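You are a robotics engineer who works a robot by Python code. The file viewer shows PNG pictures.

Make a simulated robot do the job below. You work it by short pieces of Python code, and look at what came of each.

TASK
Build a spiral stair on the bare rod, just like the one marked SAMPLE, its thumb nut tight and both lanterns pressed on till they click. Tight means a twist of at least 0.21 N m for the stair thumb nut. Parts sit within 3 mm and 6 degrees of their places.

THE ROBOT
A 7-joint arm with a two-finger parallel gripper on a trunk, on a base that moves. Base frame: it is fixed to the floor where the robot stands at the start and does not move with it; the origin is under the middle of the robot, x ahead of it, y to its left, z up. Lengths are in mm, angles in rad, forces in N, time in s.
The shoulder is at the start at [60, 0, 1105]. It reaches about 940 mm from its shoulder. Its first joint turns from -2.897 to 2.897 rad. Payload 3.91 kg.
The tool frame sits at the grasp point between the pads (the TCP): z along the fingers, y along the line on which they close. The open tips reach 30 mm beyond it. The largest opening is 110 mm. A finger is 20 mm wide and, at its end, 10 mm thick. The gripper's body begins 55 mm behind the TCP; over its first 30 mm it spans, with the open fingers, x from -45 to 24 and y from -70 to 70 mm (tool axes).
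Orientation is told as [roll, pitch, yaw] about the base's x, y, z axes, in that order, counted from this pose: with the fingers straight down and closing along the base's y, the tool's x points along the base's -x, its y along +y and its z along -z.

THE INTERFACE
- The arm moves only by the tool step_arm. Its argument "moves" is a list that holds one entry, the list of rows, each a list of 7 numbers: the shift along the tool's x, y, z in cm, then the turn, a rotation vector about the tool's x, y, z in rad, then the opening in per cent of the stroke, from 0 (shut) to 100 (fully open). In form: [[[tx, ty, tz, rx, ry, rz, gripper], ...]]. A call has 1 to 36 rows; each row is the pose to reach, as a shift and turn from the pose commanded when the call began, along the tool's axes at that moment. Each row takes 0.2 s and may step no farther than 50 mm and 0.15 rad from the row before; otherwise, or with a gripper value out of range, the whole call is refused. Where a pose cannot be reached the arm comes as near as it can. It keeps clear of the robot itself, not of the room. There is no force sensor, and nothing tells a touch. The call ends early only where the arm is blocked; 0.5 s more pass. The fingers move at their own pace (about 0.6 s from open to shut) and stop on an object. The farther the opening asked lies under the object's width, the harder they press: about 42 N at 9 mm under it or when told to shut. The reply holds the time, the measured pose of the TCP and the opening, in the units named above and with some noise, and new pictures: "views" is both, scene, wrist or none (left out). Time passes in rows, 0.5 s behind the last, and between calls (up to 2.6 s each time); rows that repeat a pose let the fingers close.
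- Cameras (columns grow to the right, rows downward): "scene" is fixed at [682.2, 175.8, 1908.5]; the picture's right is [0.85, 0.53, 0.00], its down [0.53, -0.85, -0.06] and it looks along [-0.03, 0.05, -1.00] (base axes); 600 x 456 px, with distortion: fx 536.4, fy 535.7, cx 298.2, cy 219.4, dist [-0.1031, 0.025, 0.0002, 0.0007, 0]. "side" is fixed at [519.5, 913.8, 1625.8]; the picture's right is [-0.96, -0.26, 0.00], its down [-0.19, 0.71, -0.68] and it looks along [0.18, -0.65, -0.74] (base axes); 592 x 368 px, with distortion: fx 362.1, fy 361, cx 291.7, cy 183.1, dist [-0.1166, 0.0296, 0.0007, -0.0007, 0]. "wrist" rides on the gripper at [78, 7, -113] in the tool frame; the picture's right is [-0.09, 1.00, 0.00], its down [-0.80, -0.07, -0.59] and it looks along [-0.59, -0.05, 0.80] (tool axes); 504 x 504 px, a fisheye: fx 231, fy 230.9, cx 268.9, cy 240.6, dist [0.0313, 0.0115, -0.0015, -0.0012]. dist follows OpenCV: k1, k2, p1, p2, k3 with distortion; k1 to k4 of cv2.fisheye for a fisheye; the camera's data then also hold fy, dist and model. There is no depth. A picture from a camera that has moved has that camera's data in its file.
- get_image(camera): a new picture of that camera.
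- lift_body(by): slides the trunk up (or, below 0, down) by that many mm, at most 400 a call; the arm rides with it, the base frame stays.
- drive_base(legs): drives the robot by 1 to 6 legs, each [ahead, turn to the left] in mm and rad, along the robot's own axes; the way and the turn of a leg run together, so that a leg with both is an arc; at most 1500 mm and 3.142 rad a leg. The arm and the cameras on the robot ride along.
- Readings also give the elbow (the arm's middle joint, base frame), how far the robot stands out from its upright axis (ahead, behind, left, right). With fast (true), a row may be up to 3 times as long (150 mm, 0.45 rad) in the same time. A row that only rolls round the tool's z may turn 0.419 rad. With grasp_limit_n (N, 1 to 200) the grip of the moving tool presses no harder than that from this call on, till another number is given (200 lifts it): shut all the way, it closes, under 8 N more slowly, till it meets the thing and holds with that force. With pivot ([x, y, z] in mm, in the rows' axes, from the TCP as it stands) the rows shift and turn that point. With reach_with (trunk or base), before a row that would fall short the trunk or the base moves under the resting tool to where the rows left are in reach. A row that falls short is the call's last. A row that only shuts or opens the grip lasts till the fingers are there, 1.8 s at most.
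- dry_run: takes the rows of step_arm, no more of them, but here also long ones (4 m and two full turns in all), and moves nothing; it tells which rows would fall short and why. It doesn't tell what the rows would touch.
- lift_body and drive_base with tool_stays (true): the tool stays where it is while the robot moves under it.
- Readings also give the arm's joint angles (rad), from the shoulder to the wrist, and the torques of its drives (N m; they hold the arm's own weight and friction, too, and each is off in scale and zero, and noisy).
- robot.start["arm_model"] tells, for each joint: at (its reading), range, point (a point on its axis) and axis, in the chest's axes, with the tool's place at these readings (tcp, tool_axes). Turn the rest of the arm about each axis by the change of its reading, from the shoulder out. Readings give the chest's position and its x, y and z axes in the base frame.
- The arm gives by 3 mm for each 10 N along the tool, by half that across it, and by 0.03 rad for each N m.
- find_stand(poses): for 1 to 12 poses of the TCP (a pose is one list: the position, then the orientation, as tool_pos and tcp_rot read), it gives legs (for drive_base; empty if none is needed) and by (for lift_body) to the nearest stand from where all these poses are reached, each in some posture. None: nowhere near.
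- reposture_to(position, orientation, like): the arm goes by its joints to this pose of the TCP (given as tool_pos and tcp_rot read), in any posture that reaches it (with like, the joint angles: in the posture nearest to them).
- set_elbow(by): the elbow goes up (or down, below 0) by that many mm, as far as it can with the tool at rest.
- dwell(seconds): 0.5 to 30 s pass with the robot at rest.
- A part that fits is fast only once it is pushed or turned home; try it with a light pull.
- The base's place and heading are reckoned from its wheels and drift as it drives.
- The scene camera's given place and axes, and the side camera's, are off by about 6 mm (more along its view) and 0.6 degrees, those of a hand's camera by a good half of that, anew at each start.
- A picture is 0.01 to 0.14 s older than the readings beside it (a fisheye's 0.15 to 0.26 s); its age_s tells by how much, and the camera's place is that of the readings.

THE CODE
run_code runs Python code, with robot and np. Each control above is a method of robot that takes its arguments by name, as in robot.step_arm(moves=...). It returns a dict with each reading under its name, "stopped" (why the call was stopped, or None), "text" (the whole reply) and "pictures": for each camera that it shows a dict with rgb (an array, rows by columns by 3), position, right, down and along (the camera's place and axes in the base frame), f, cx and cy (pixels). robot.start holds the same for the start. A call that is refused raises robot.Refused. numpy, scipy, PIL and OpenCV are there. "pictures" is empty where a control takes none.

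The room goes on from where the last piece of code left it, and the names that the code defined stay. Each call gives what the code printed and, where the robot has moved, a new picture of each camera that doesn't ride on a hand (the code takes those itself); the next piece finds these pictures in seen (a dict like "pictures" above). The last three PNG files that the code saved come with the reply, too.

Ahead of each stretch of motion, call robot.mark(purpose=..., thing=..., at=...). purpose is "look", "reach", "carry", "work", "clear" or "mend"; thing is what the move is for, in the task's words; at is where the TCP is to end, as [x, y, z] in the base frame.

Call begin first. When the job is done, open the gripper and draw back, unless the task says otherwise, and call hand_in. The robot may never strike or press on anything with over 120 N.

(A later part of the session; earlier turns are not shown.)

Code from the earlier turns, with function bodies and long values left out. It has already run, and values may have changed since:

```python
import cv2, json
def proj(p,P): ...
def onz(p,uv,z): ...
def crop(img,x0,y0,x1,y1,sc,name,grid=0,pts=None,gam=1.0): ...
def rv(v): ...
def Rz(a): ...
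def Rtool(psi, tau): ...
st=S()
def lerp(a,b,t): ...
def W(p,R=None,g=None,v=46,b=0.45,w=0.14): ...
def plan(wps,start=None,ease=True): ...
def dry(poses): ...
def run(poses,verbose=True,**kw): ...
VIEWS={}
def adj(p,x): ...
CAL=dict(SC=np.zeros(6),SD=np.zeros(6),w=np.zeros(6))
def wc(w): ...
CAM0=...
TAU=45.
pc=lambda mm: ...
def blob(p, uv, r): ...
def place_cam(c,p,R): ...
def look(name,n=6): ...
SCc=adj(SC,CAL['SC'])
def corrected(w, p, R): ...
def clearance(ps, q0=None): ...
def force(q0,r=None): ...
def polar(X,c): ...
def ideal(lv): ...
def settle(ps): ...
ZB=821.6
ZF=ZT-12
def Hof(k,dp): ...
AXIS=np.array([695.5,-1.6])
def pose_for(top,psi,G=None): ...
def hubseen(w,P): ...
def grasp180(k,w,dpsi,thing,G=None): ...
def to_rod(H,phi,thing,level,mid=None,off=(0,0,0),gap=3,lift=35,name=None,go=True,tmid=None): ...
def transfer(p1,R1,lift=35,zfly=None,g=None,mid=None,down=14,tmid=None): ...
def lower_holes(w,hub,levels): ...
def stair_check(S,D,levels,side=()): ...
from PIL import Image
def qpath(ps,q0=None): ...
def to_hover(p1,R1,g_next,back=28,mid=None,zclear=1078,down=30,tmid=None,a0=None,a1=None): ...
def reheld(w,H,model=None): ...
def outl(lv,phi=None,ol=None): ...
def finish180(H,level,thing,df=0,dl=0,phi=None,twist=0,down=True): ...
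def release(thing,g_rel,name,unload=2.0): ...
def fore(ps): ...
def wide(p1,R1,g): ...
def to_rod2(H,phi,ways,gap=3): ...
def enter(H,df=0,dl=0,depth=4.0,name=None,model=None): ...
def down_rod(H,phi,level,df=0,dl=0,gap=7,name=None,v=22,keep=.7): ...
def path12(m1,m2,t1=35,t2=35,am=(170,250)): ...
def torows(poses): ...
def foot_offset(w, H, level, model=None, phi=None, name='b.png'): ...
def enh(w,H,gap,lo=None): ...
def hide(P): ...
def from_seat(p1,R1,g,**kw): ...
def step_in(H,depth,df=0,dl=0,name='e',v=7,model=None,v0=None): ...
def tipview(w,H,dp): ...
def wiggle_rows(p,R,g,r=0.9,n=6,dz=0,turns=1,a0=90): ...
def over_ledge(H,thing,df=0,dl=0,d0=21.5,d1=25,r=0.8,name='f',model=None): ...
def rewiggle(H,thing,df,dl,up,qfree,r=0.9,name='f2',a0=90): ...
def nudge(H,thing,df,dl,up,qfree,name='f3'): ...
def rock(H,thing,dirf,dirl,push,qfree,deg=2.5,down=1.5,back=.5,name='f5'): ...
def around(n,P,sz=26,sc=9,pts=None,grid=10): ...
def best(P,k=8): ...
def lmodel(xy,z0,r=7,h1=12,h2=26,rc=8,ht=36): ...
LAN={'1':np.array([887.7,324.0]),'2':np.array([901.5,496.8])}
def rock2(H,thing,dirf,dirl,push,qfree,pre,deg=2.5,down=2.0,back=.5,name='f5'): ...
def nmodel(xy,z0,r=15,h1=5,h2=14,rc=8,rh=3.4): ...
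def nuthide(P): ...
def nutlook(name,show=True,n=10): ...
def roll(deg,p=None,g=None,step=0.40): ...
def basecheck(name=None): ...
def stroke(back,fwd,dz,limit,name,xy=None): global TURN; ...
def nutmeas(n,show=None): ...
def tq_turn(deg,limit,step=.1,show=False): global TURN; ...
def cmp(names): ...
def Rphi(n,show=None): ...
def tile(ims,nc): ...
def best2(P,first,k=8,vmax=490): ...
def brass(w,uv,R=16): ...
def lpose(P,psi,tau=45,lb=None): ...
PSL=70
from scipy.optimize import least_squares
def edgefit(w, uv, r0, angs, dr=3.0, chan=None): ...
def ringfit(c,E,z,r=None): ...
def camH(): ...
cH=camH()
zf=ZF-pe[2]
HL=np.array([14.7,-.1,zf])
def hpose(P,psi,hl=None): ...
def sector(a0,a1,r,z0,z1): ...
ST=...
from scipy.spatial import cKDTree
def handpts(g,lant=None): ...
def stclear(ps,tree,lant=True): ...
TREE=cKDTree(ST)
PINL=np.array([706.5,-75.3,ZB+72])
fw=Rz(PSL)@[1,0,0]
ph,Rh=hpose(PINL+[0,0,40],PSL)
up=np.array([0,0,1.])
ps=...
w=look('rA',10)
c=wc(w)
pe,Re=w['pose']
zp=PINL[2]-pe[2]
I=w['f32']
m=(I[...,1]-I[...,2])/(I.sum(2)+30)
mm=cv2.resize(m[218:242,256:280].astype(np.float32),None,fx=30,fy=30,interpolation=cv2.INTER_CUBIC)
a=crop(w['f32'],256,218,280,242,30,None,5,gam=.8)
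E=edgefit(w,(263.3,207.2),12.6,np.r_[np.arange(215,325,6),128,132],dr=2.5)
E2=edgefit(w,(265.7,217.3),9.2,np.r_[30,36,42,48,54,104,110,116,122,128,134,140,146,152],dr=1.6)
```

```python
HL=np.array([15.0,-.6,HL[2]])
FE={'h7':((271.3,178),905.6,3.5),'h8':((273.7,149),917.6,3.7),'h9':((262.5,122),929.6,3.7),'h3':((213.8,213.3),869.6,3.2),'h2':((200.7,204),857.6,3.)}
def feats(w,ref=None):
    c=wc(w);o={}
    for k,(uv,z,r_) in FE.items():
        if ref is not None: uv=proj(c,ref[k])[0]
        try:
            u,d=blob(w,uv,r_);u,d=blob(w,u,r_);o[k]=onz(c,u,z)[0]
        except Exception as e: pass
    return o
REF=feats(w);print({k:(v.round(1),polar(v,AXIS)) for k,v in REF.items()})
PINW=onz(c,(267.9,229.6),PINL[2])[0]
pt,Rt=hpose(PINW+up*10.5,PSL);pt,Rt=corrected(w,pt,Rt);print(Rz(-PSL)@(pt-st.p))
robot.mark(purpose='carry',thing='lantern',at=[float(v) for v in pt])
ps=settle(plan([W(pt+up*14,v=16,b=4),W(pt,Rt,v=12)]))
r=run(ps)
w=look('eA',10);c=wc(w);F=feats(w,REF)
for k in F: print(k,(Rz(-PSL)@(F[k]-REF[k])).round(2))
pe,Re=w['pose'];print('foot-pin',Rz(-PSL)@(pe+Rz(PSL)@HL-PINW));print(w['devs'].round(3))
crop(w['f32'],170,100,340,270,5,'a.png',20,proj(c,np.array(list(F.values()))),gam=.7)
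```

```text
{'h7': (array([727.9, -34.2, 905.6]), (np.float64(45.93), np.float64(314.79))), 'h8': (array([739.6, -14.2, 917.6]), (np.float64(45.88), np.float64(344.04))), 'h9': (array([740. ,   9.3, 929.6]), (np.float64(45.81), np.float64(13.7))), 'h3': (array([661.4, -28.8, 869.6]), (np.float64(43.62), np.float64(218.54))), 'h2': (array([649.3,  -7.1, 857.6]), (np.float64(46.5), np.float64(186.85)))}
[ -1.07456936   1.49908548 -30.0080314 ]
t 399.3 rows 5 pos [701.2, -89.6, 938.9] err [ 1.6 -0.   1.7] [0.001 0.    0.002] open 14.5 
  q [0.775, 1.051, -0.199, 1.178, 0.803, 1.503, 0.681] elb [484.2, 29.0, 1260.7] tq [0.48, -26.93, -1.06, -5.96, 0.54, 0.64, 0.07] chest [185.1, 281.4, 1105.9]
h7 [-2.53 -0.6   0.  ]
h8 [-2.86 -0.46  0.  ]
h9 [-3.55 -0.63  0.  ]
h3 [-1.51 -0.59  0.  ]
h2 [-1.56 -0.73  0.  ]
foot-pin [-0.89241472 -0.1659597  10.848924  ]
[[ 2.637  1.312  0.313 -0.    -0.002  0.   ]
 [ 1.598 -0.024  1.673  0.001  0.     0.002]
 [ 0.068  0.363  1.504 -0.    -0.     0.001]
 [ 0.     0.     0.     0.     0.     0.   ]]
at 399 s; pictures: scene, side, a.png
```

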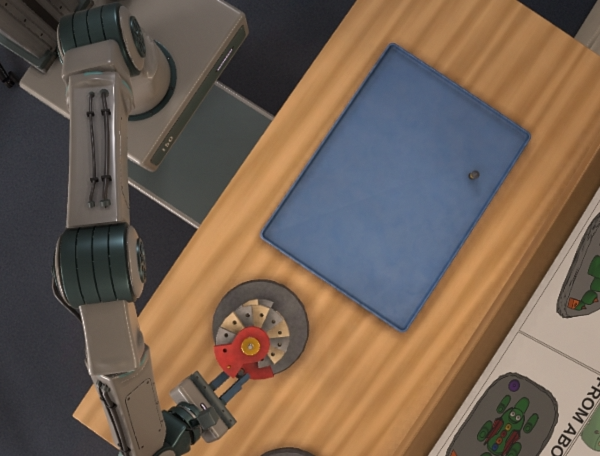

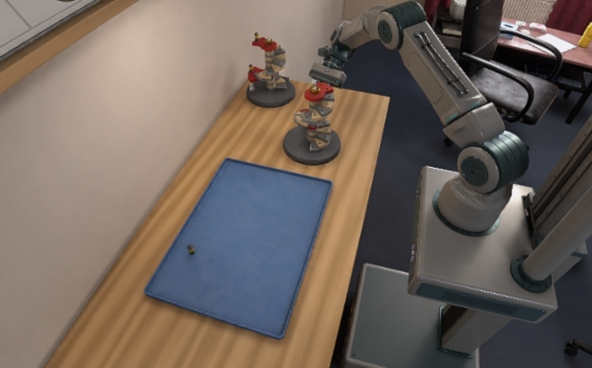

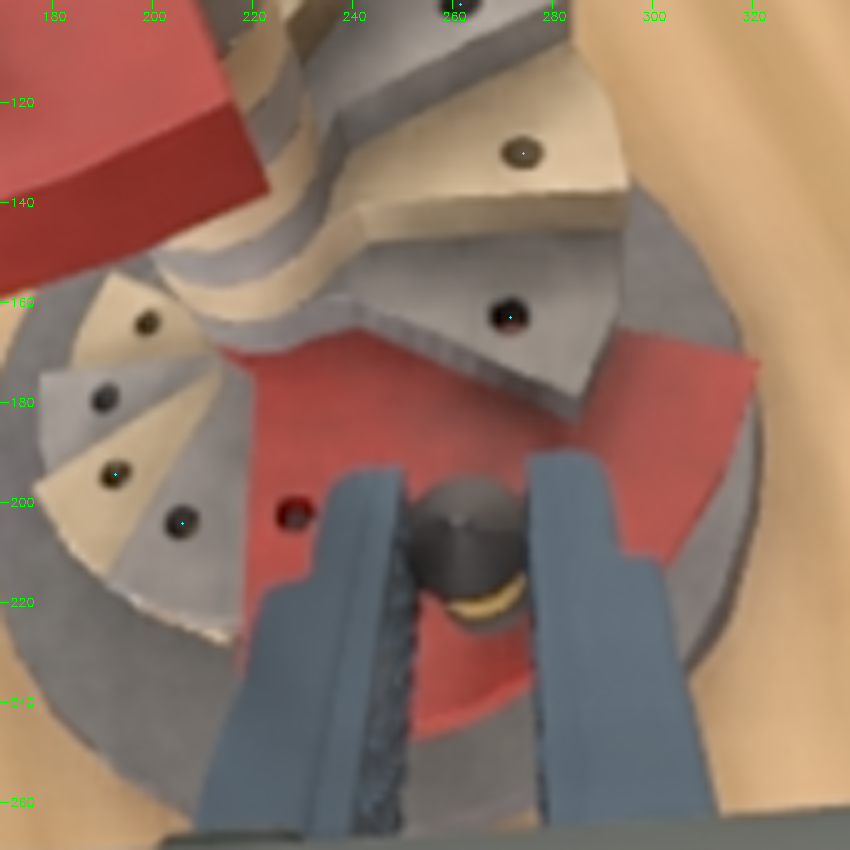

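```python
FE['h3']=(FE['h3'][0],881.6,3.2);FE['h2']=(FE['h2'][0],869.6,3.)
w0=VIEWS['rA'];REF=feats(w0);print({k:polar(v,AXIS) for k,v in REF.items()})
def uvs(w,ref):
    c=wc(w);o={}
    for k,P in ref.items():
        u=proj(c,P)[0]
        for i in range(3): u,d=blob(w,u,FE[k][2]*np.linalg.norm(P-wc(w0)['position'])/np.linalg.norm(P-c['position']))
        o[k]=u
    return o
def register(w,ref,rot=.0015):
    U=uvs(w,ref);pe,Re=w['pose']
    def cam(x): return adj(place_cam(CAM0,pe+x[:3],rv(x[3:])@Re),CAL['w'])
    f=lambda x:np.r_[np.concatenate([(proj(cam(x),ref[k])[0]-U[k])/.25 for k in ref]),x[3:]/rot,x[:3]/2.5]
    s=least_squares(f,np.zeros(6));print('shift flu',(Rz(-PSL)@s.x[:3]).round(2),'rot',s.x[3:].round(4),'res px',(s.fun[:-6]*.25).round(2))
    return pe+s.x[:3],rv(s.x[3:])@Re
pe2,Re2=register(w,REF)
foot=pe2+Re2@(Rtool(0,TAU).T@HL);print('foot-pin',(Rz(-PSL)@(foot-PINW)).round(2))
# the landing's outer edge between the fingers in both pictures
for n,(pp,RR),v0 in (('rA',w0['pose'],248),('eA',(pe2,Re2),243)):
    v=VIEWS[n];cc=adj(place_cam(CAM0,pp,RR),CAL['w']);I=v['f32'];m=(I[...,0]-I[...,1])/(I.sum(2)+30);o=[]
    for u in range(256,275,3):
        col=m[v0-9:v0+10,u];h=(col[:2].mean()+col[-2:].mean())/2;i=np.where(col>h)[0].max();vv=v0-9+i+(col[i]-h)/(col[i]-col[i+1]);o.append(polar(onz(cc,(u,vv),893.6)[0],AXIS))
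    print(n,np.array(o).T)
# height of the top plate's pin
a=around('rA',np.array([683.3,-52,1017.]),sz=16,sc=22,grid=5);b=around('eA',np.array([683.3,-52,1017.]),sz=16,sc=22,grid=5)
Image.fromarray(np.hstack([a,b])).save('a.png')
```

```text
{'h7': (np.float64(45.93), np.float64(314.79)), 'h8': (np.float64(45.88), np.float64(344.04)), 'h9': (np.float64(45.81), np.float64(13.7)), 'h3': (np.float64(45.06), np.float64(224.83)), 'h2': (np.float64(44.88), np.float64(194.18))}
shift flu [1.45 0.47 2.03] rot [-0.     -0.0004  0.0004] res px [-0.12  0.    0.02  0.06 -0.05 -0.18  0.14  0.04  0.04  0.05]
foot-pin [ 0.57  0.3  12.88]
rA [[ 86.99  87.13  87.1   87.05  86.98  86.94  87.13]
 [265.67 267.52 269.43 271.38 273.37 275.38 277.35]]
eA [[ 87.1   87.3   87.34  87.33  87.15  87.08  86.93]
 [266.61 268.2  269.85 271.52 273.28 275.03 276.85]]
at 399 s; pictures: a.png
```

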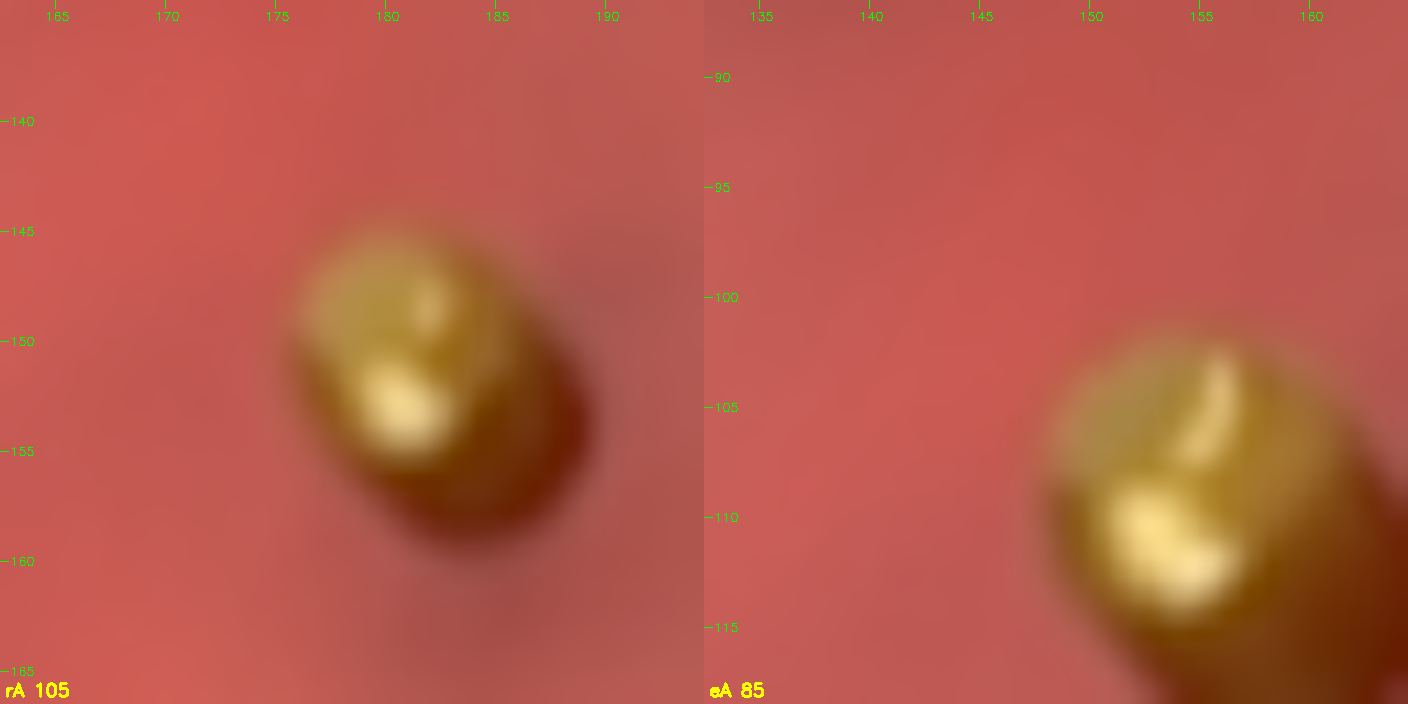

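```python
q0=np.array(st.last['joint torques']);PA0=st.p.copy()
def state(name,show=True):
    w=look(name,10);pe2,Re2=register(w,REF);w['reg']=(pe2,Re2)
    foot=pe2+Re2@(Rtool(0,TAU).T@HL);print('foot-pin (if no slip)',(Rz(-PSL)@(foot-PINW)).round(2),'pose-cmd',(Rz(-PSL)@(w['pose'][0]-st.p)).round(2),'F flu',(Rz(-PSL)@force(q0)).round(1))
    a=crop(w['f32'],235,185,295,255,10,None,10,proj(cH,lmodel(HL[:2],HL[2],r=6.9,rc=8.4,ht=35)),gam=.7)
    if show: Image.fromarray(np.hstack([crop(VIEWS['eA']['f32'],235,185,295,255,10,None,10,proj(cH,lmodel(HL[:2],HL[2],r=6.9,rc=8.4,ht=35)),gam=.7),a])).save('a.png')
    return w
pt=st.p+Rz(PSL)@[-.5,-.3,-11.5]
robot.mark(purpose='work',thing='lantern',at=[float(v) for v in pt-up*5])
ps=settle(plan([W(st.p+Rz(PSL)@[-.5,-.3,-3],v=3,b=1),W(pt,v=4)],ease=False))
r=run(ps);w=state('dA')
```

```text
t 400.4 rows 5 pos [701.2, -88.7, 927.5] err [1.5 1.4 1.8] [0.002 0.002 0.002] open 14.5 
  q [0.777, 1.073, -0.195, 1.168, 0.805, 1.496, 0.675] elb [488.3, 27.1, 1256.2] tq [0.92, -25.9, -1.74, -5.89, 0.4, -0.31, -0.02] chest [184.8, 281.9, 1105.9]
shift flu [1.21 0.71 0.68] rot [-0.     -0.0009  0.0003] res px [-0.23  0.16 -0.1   0.1   0.03 -0.38  0.16  0.06  0.22  0.02]
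foot-pin (if no slip) [-0.01  0.2   0.5 ] pose-cmd [ 0.93 -1.07  1.3 ] F flu [1.6 2.1 3.4]
at 400 s; pictures: scene, side, a.png
```

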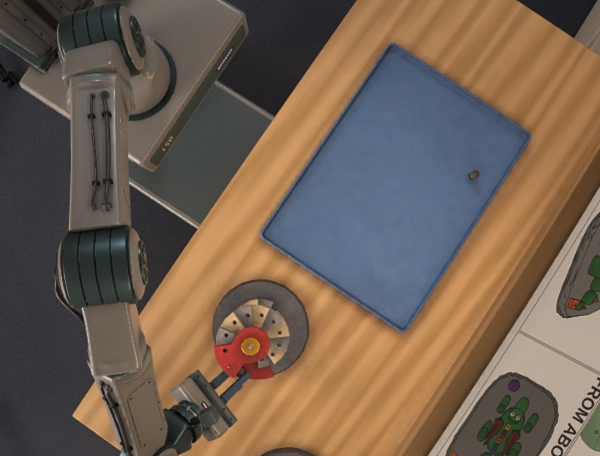

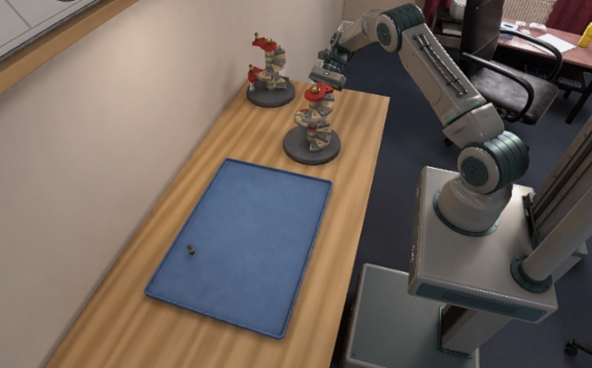

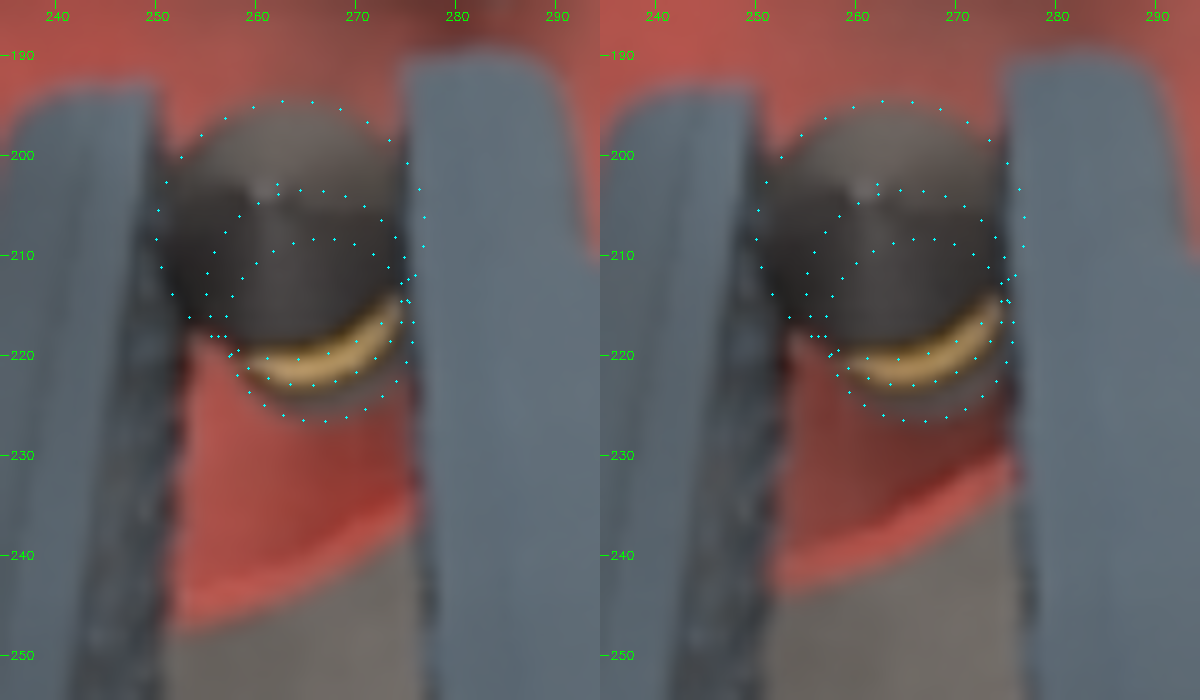

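```python
pt=st.p-up*6
robot.mark(purpose='work',thing='lantern',at=[float(v) for v in pt])
ps=plan([W(pt,v=1.6)],ease=False);ps=ps[:-1]+[lerp(ps[-2],ps[-1],.75),ps[-1]]
r=run(ps);w=state('d2A')
```

```text
t 401.5 rows 5 pos [701.0, -88.8, 927.3] err [1.3 1.3 7.6] [ 0.007 -0.009  0.002] open 14.5 
  q [0.782, 1.077, -0.192, 1.164, 0.808, 1.496, 0.67] elb [488.8, 25.8, 1251.7] tq [1.91, -15.73, -3.32, -2.66, -1.77, -1.84, 0.03] chest [184.2, 284.3, 1105.2]
shift flu [1.24 0.31 1.96] rot [-0.     -0.0006  0.0003] res px [-0.22  0.04 -0.08  0.09  0.07 -0.29  0.18  0.11  0.11  0.02]
foot-pin (if no slip) [ 0.15  0.01 -0.17] pose-cmd [ 0.9  -0.67  5.27] F flu [ 2.5 -0.6 18.3]
at 402 s; pictures: scene, side, a.png
```

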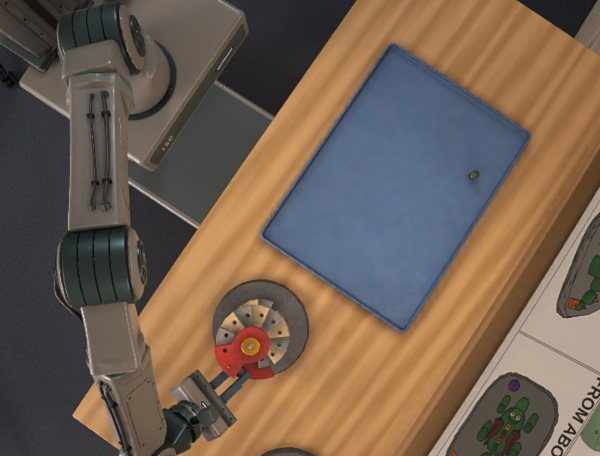

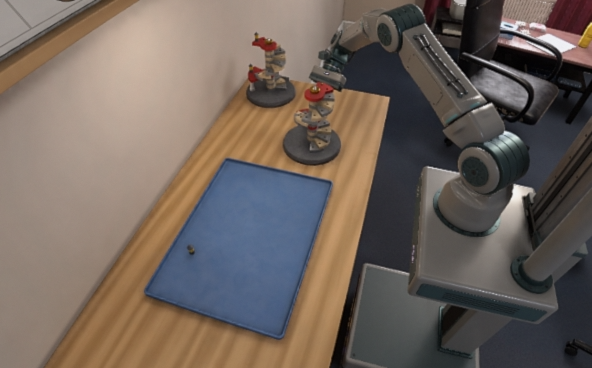

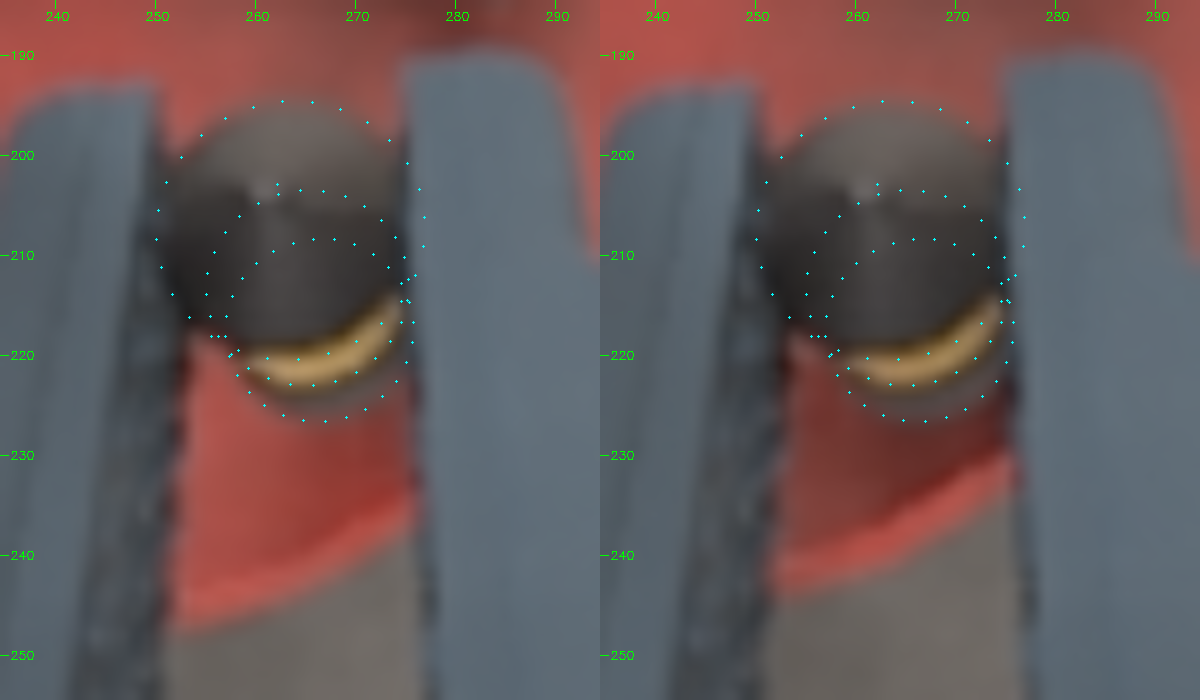

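```python
pt=st.p-up*3.2
robot.mark(purpose='work',thing='lantern',at=[float(v) for v in pt])
ps=plan([W(pt,v=1.7)],ease=False);ps=ps[:-1]+[lerp(ps[-2],ps[-1],.75),ps[-1]]
r=run(ps);w=state('d3A')
```

```text
t 402.2 rows 3 pos [701.0, -88.8, 927.2] err [ 1.3  1.3 10.7] [ 0.008 -0.01   0.004] open 14.5 
  q [0.782, 1.08, -0.19, 1.162, 0.81, 1.497, 0.668] elb [484.7, 23.6, 1251.2] tq [1.59, -13.16, -3.38, -2.11, -1.95, -2.5, 0.04] chest [183.7, 284.5, 1105.1]
shift flu [0.84 0.46 2.42] rot [ 0.     -0.0006  0.0004] res px [-0.19  0.07 -0.07  0.15  0.02 -0.36  0.25  0.02  0.04  0.08]
foot-pin (if no slip) [ 0.35 -0.17 -0.3 ] pose-cmd [ 1.43 -0.98  7.86] F flu [ 2.2  0.5 22.6]
at 402 s; pictures: scene, side, a.png
```

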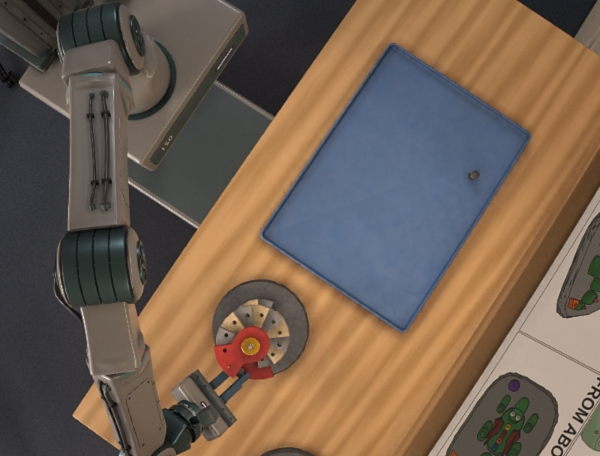

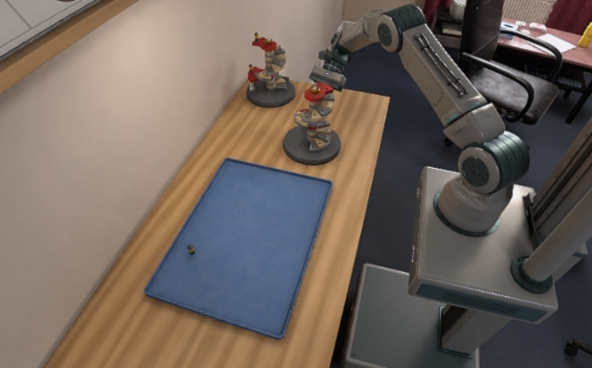

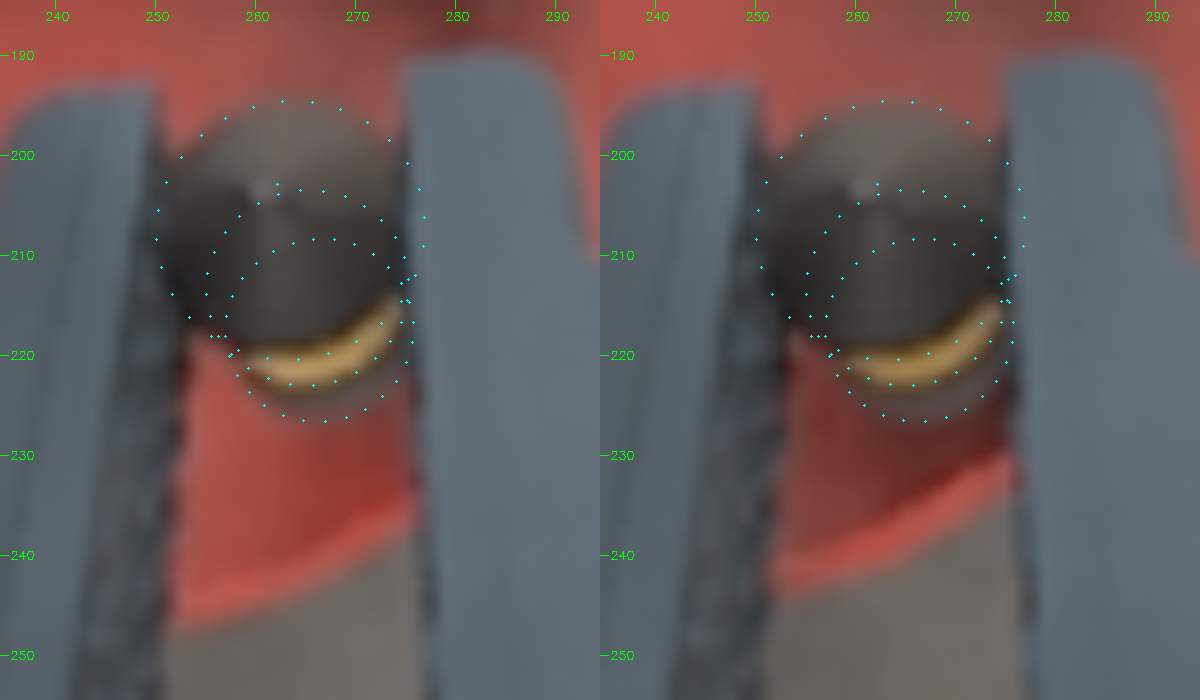

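```python
print(st.p)
pt=st.p.copy();pt[2]=929.8
robot.mark(purpose='work',thing='lantern',at=[float(v) for v in pt])
ps=plan([W(pt-up*3,v=5,b=1),W(pt,v=1.8)],ease=False);ps=ps[:-1]+[lerp(ps[-2],ps[-1],.75),ps[-1]]
r=run(ps);w=state('pA')
```

```text
[699.71302841 -90.14877933 916.52674248]
t 403.3 rows 5 pos [701.5, -88.4, 927.6] err [ 1.8  1.7 -2.2] [-0.003  0.002  0.001] open 14.5 
  q [0.775, 1.066, -0.195, 1.176, 0.801, 1.489, 0.675] elb [489.0, 26.4, 1257.4] tq [0.14, -29.82, -0.92, -6.76, 1.06, 1.2, 0.02] chest [185.9, 281.7, 1105.9]
shift flu [ 0.99  0.07 -1.43] rot [ 0.0001 -0.0004 -0.0001] res px [-0.14  0.18 -0.18  0.14  0.11 -0.32  0.19 -0.05  0.07  0.01]
foot-pin (if no slip) [ 0.36 -0.17 -0.19] pose-cmd [ 1.66 -0.79 -1.28] F flu [-0.3  0.1 -4.5]
at 403 s; pictures: scene, side, a.png
```

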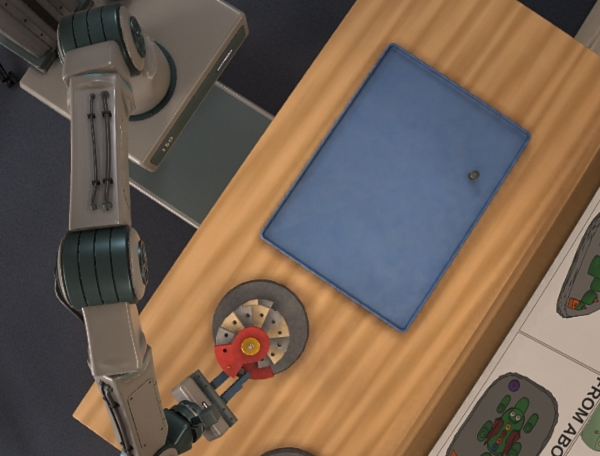

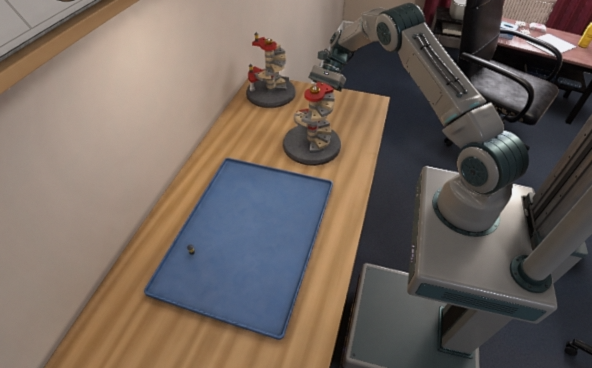

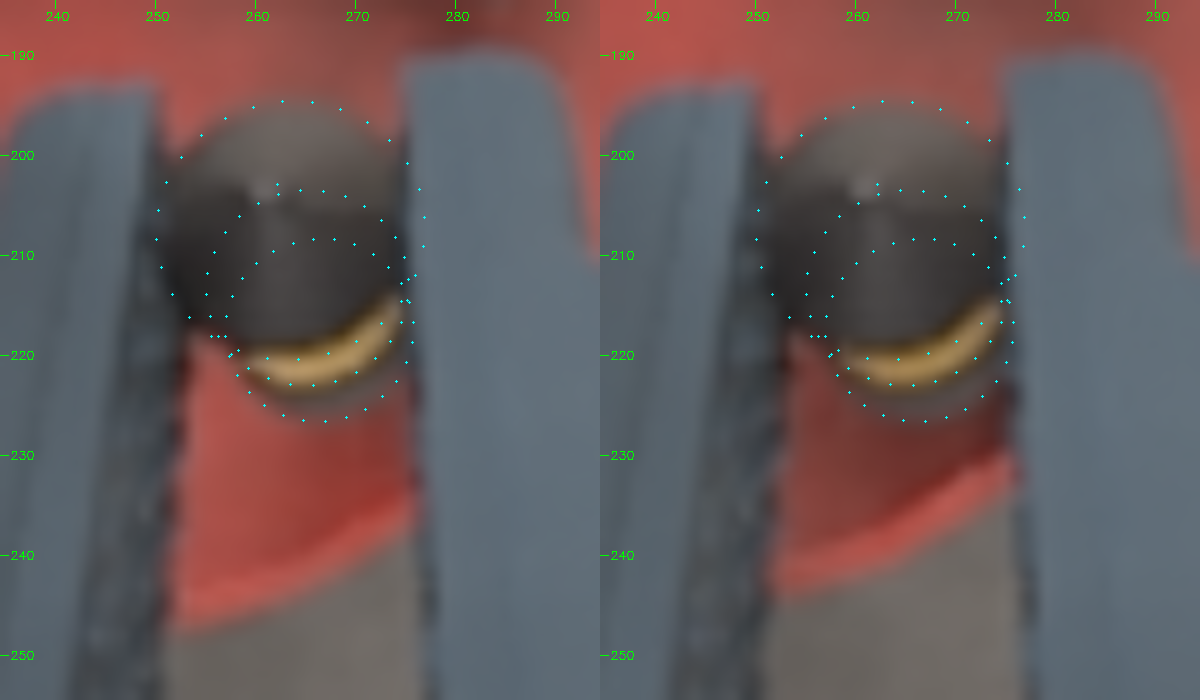

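```python
pt=st.p+up*2.0
robot.mark(purpose='work',thing='lantern',at=[float(v) for v in pt])
ps=[lerp((st.p,st.R,st.g),(pt,st.R,st.g),.8),(pt,st.R,st.g)]
r=run(ps);w=state('p2A')
```

```text
t 404.0 rows 2 pos [700.7, -89.6, 933.0] err [1.  0.5 1.2] [ 0.001 -0.001  0.002] open 14.5 
  q [0.777, 1.061, -0.194, 1.175, 0.803, 1.496, 0.677] elb [485.1, 28.6, 1259.7] tq [0.4, -26.04, -1.13, -6.27, 0.47, 0.66, 0.1] chest [185.7, 281.9, 1106.2]
shift flu [ 0.98  0.08 -0.74] rot [-0.0001 -0.0005  0.0004] res px [-0.2  -0.   -0.08  0.14  0.05 -0.27  0.2  -0.01  0.07  0.13]
foot-pin (if no slip) [-0.29 -0.05  4.68] pose-cmd [ 0.92 -0.61  0.85] F flu [-0.  -0.1  0.2]
at 404 s; pictures: scene, side, a.png
```

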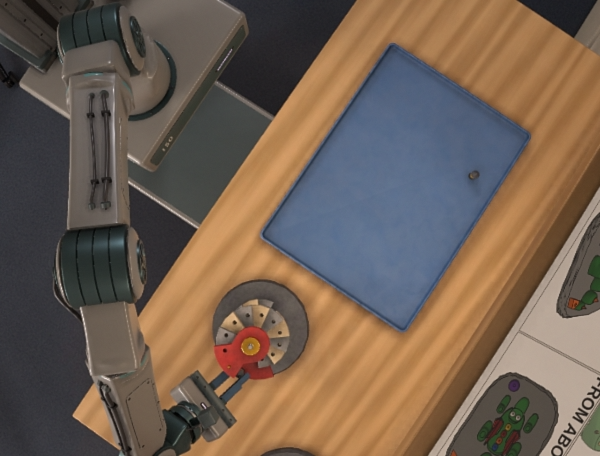

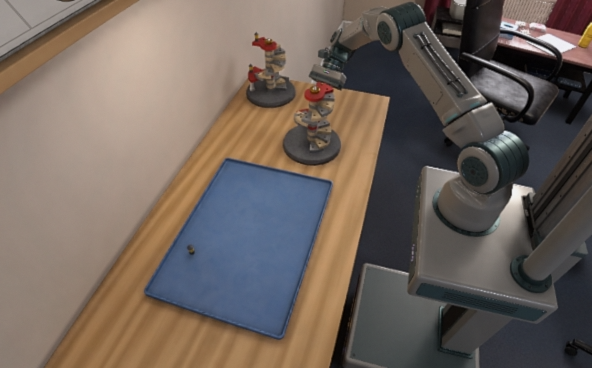

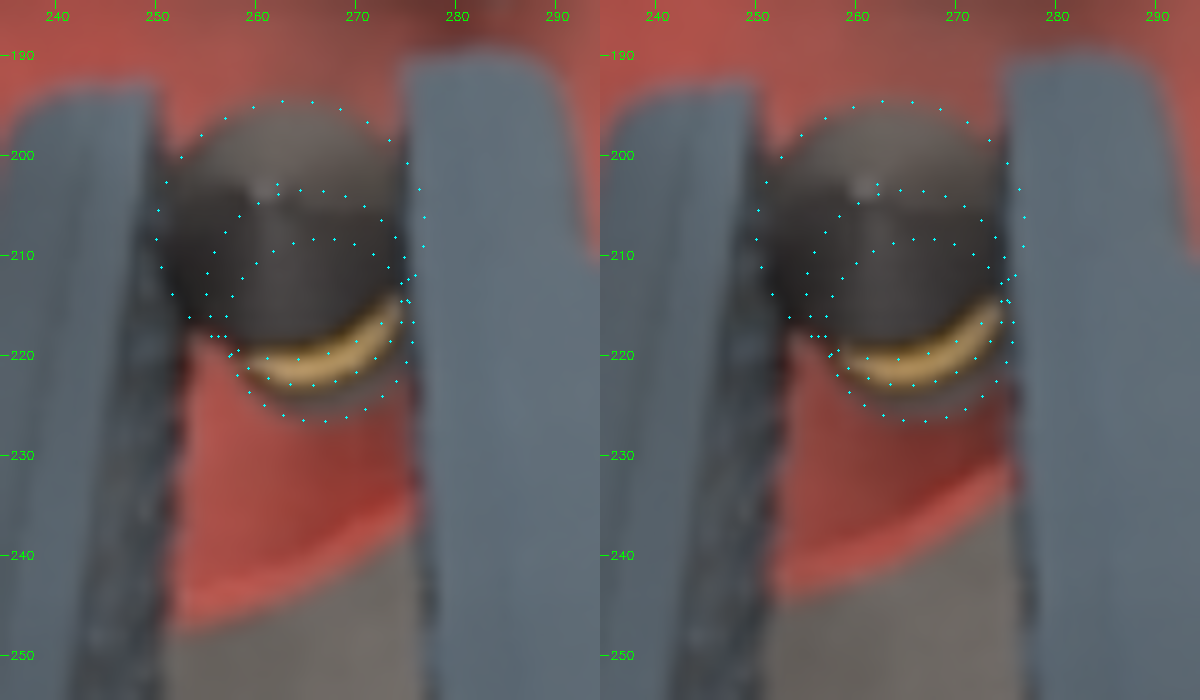

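```python
pt=st.p.copy();pt[2]=917.0
robot.mark(purpose='work',thing='lantern',at=[float(v) for v in pt])
ps=plan([W(pt,v=2.6)],ease=False);ps=ps[:-1]+[lerp(ps[-2],ps[-1],.75),ps[-1]]
r=run(ps);w=state('d4A')
```

```text
t 405.5 rows 7 pos [699.4, -89.7, 927.6] err [-0.3  0.4 10.6] [ 0.008 -0.008  0.005] open 14.5 
  q [0.784, 1.08, -0.188, 1.161, 0.808, 1.497, 0.67] elb [484.4, 23.9, 1253.6] tq [1.7, -12.7, -2.89, -2.23, -1.95, -2.5, 0.01] chest [185.8, 284.0, 1107.1]
shift flu [1.74 0.02 1.65] rot [ 0.     -0.0006  0.0004] res px [-0.09  0.05 -0.15  0.17  0.03 -0.32  0.22 -0.02  0.03  0.08]
foot-pin (if no slip) [ 0.42 -0.31 -0.38] pose-cmd [ 0.61 -0.7   8.07] F flu [ 2.   0.7 22.8]
at 406 s; pictures: scene, side, a.png
```

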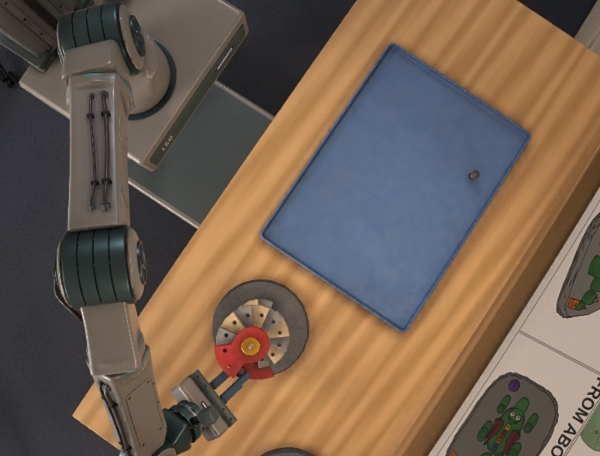

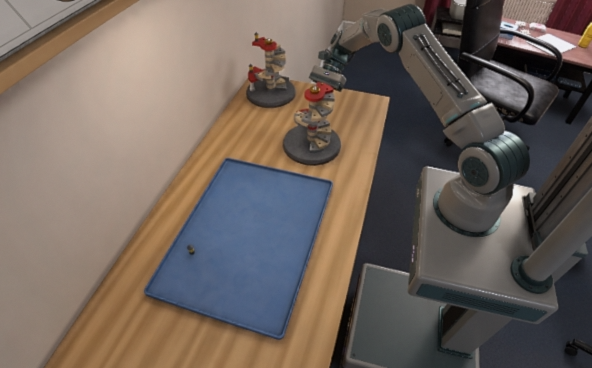

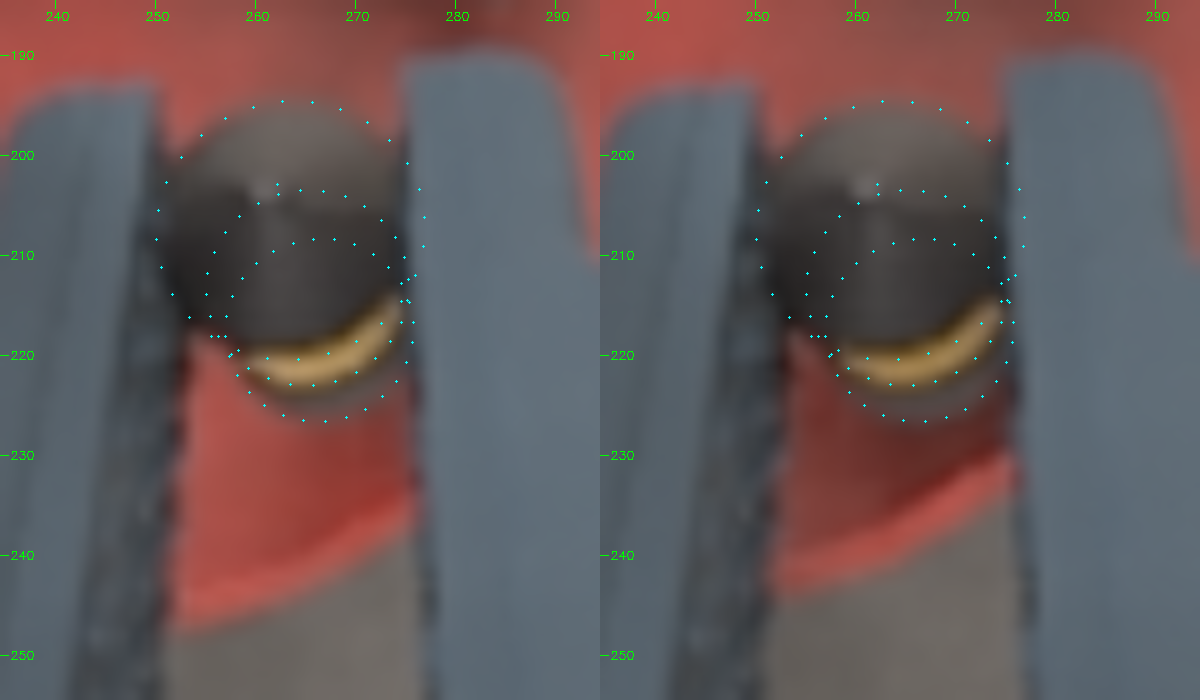

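```python
pt=st.p.copy();pt[2]=929.1
robot.mark(purpose='work',thing='lantern',at=[float(v) for v in pt])
ps=plan([W(pt-up*3,v=5,b=1),W(pt,v=1.8)],ease=False);ps=ps[:-1]+[lerp(ps[-2],ps[-1],.75),ps[-1]]
r=run(ps);w=state('p3A')
```

```text
t 406.6 rows 5 pos [699.6, -89.4, 928.0] err [-0.1  0.7 -1.1] [-0.001  0.    -0.   ] open 14.5 
  q [0.777, 1.066, -0.192, 1.178, 0.803, 1.487, 0.674] elb [487.7, 31.2, 1257.7] tq [1.07, -29.6, -1.72, -6.65, 0.49, 1.23, 0.03] chest [187.2, 282.5, 1105.6]
shift flu [ 1.69 -0.41 -1.43] rot [-0.0001 -0.0009  0.0007] res px [-0.07  0.05 -0.18  0.13 -0.05 -0.31  0.28  0.06  0.09  0.04]
foot-pin (if no slip) [ 0.58 -0.28 -0.3 ] pose-cmd [ 1.12 -0.34 -0.72] F flu [ 1.2 -1.5 -4.4]
at 407 s; pictures: scene, side, a.png
```

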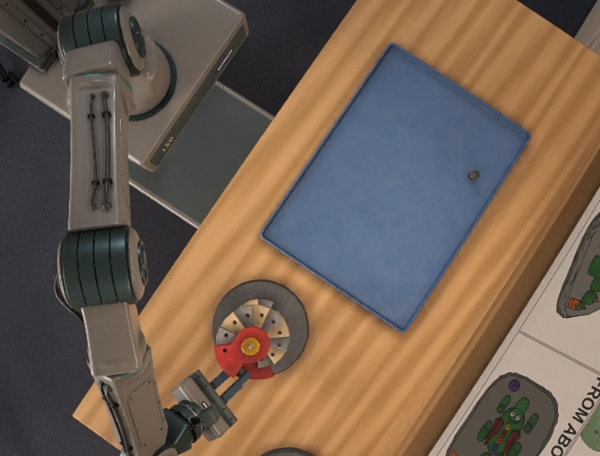

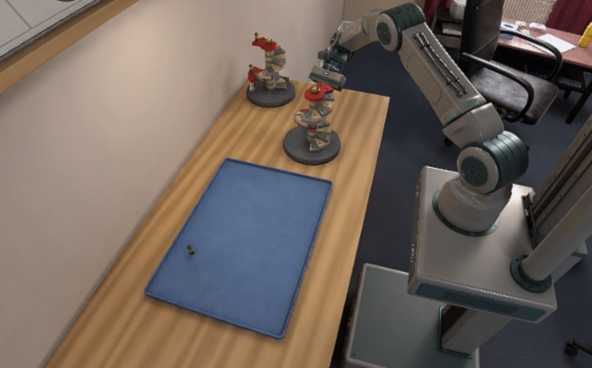

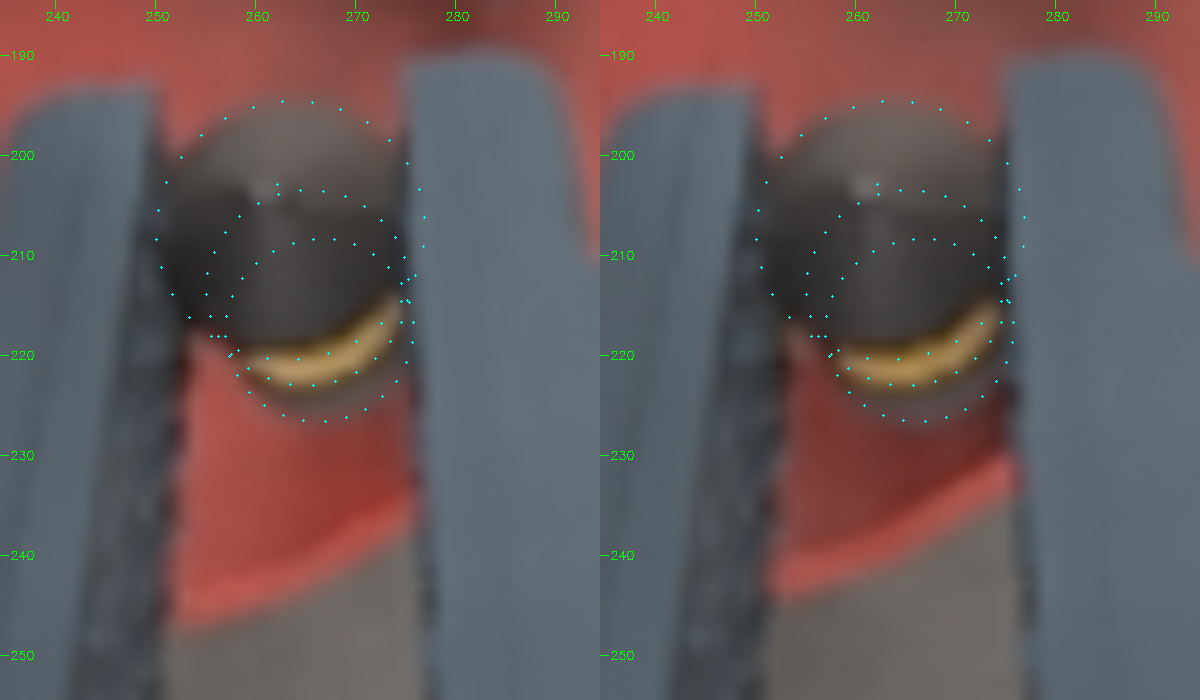

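```python
LAN['2']=np.array(LAN['2'],float)
p_o=st.p-up*1.5
pb=p_o-fw*46+up*30
ps0=[(p_o,st.R.copy(),0.),(p_o,st.R.copy(),pc(30))]
ps0=[(p_o,st.R.copy(),pc(30)),(p_o,st.R.copy(),pc(30))]
ps1=settle(plan([W(pb,v=24)],start=ps0[-1]))
ST2=np.vstack([ST,lmodel(PINW[:2],893.6)]);TREE2=cKDTree(ST2)
print(stclear(ps0+ps1,TREE,False))
p2,R2=lpose([*LAN['2'],ZF+9],PSL)
ps2=settle(plan([W(pb-fw*8+up*140,b=40),W([790,140,1110]),W(p2+up*60,R2,b=28),W(p2,v=24)],start=ps1[-1]))
st_=(st.p,st.R,st.g)
print(len(ps2),stclear(ps1+ps2,TREE,False),clearance(ps1+ps2));print(dry(ps0+ps1+ps2))
Q=qpath(ps1+ps2);print(np.abs(np.diff(Q,axis=0)).max(0).round(2))
for p,R,g in ps2: print((p+Rz(PSL)@HL).round(0),end=' ')
```

```text
[17. 40. 52.]
24 [21. 42. 56.] ('forearm 198 body 76 fingers 41 ikerr 0.0', array([-0.05,  1.11,  0.13,  1.36,  1.14,  0.66,  1.05]))
every row is in reach
[0.08 0.08 0.06 0.14 0.05 0.09 0.06]
[ 689. -121.  951.] [ 688. -123.  995.] [ 688. -124. 1040.] [ 700.  -94. 1065.] [ 716.  -52. 1067.] [ 732.  -11. 1069.] [ 748.   31. 1071.] [ 764.   72. 1070.] [ 779.  114. 1064.] [ 793.  155. 1054.] [ 807.  195. 1041.] [ 820.  234. 1024.] [ 832.  273. 1005.] [844. 310. 984.] [856. 347. 963.] [867. 384. 941.] [879. 422. 919.] [890. 459. 897.] [900. 490. 874.] [902. 498. 849.] [902. 498. 826.] [902. 498. 818.] [902. 498. 815.] [902. 498. 814.]
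at 407 s; pictures: scene, side
```

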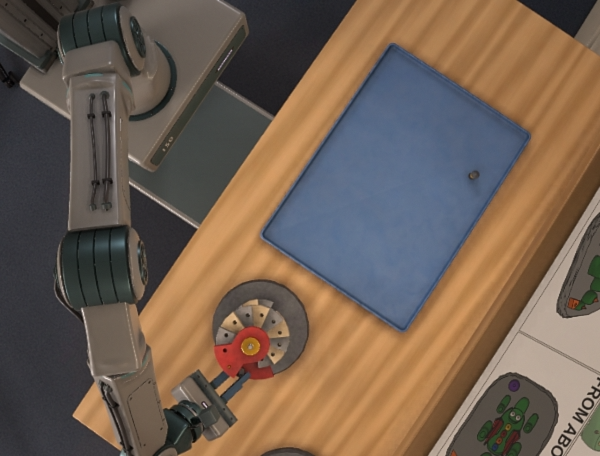

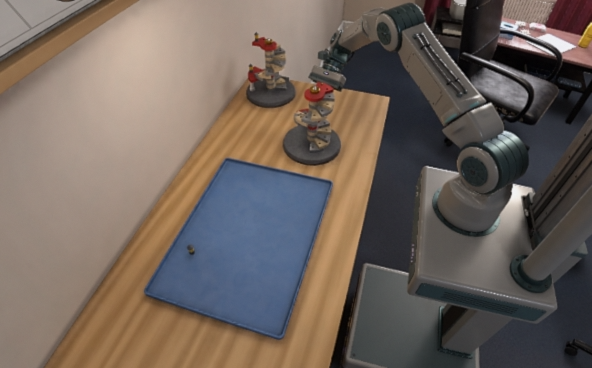

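```python
ps0=[(p_o,st.R.copy(),0.),(p_o,st.R.copy(),pc(30))]
robot.mark(purpose='clear',thing='lantern',at=[float(v) for v in pb])
r=run(ps0+ps1)
w=look('xA',10);pe2,Re2=register(w,REF);cc=adj(place_cam(CAM0,pe2,Re2),CAL['w'])
u,v=proj(cc,PINW+up*15)[0].round().astype(int)
a=crop(w['f32'],u-35,v-40,u+35,v+35,10,None,10,gam=.7);b=crop(w['f32'],u-35,v-40,u+35,v+35,10,None,10,proj(cc,lmodel(PINW[:2],893.6,r=6.9,rc=8.3,ht=35.5)),gam=.7)
Image.fromarray(np.hstack([a,b])).save('a.png')
Image.fromarray(cv2.resize(w['rgb'],None,fx=2,fy=2,interpolation=cv2.INTER_CUBIC)).save('b.png')
```

```text
t 408.6 rows 8 pos [685.2, -132.4, 958.3] err [1.2 1.  0.7] [-0.001  0.    -0.   ] open 29.3 
  q [0.841, 1.094, -0.206, 1.021, 0.775, 1.614, 0.714] elb [475.4, 8.2, 1249.0] tq [0.25, -26.72, -0.84, -6.01, 0.58, 0.54, 0.02] chest [186.7, 282.6, 1105.8]
shift flu [ 2.46 -0.24 -0.76] rot [-0.     -0.0005  0.0003] res px [-0.01 -0.03 -0.1   0.13 -0.07 -0.17  0.15  0.04  0.07  0.  ]
at 409 s; pictures: scene, side, a.png, b.png
```

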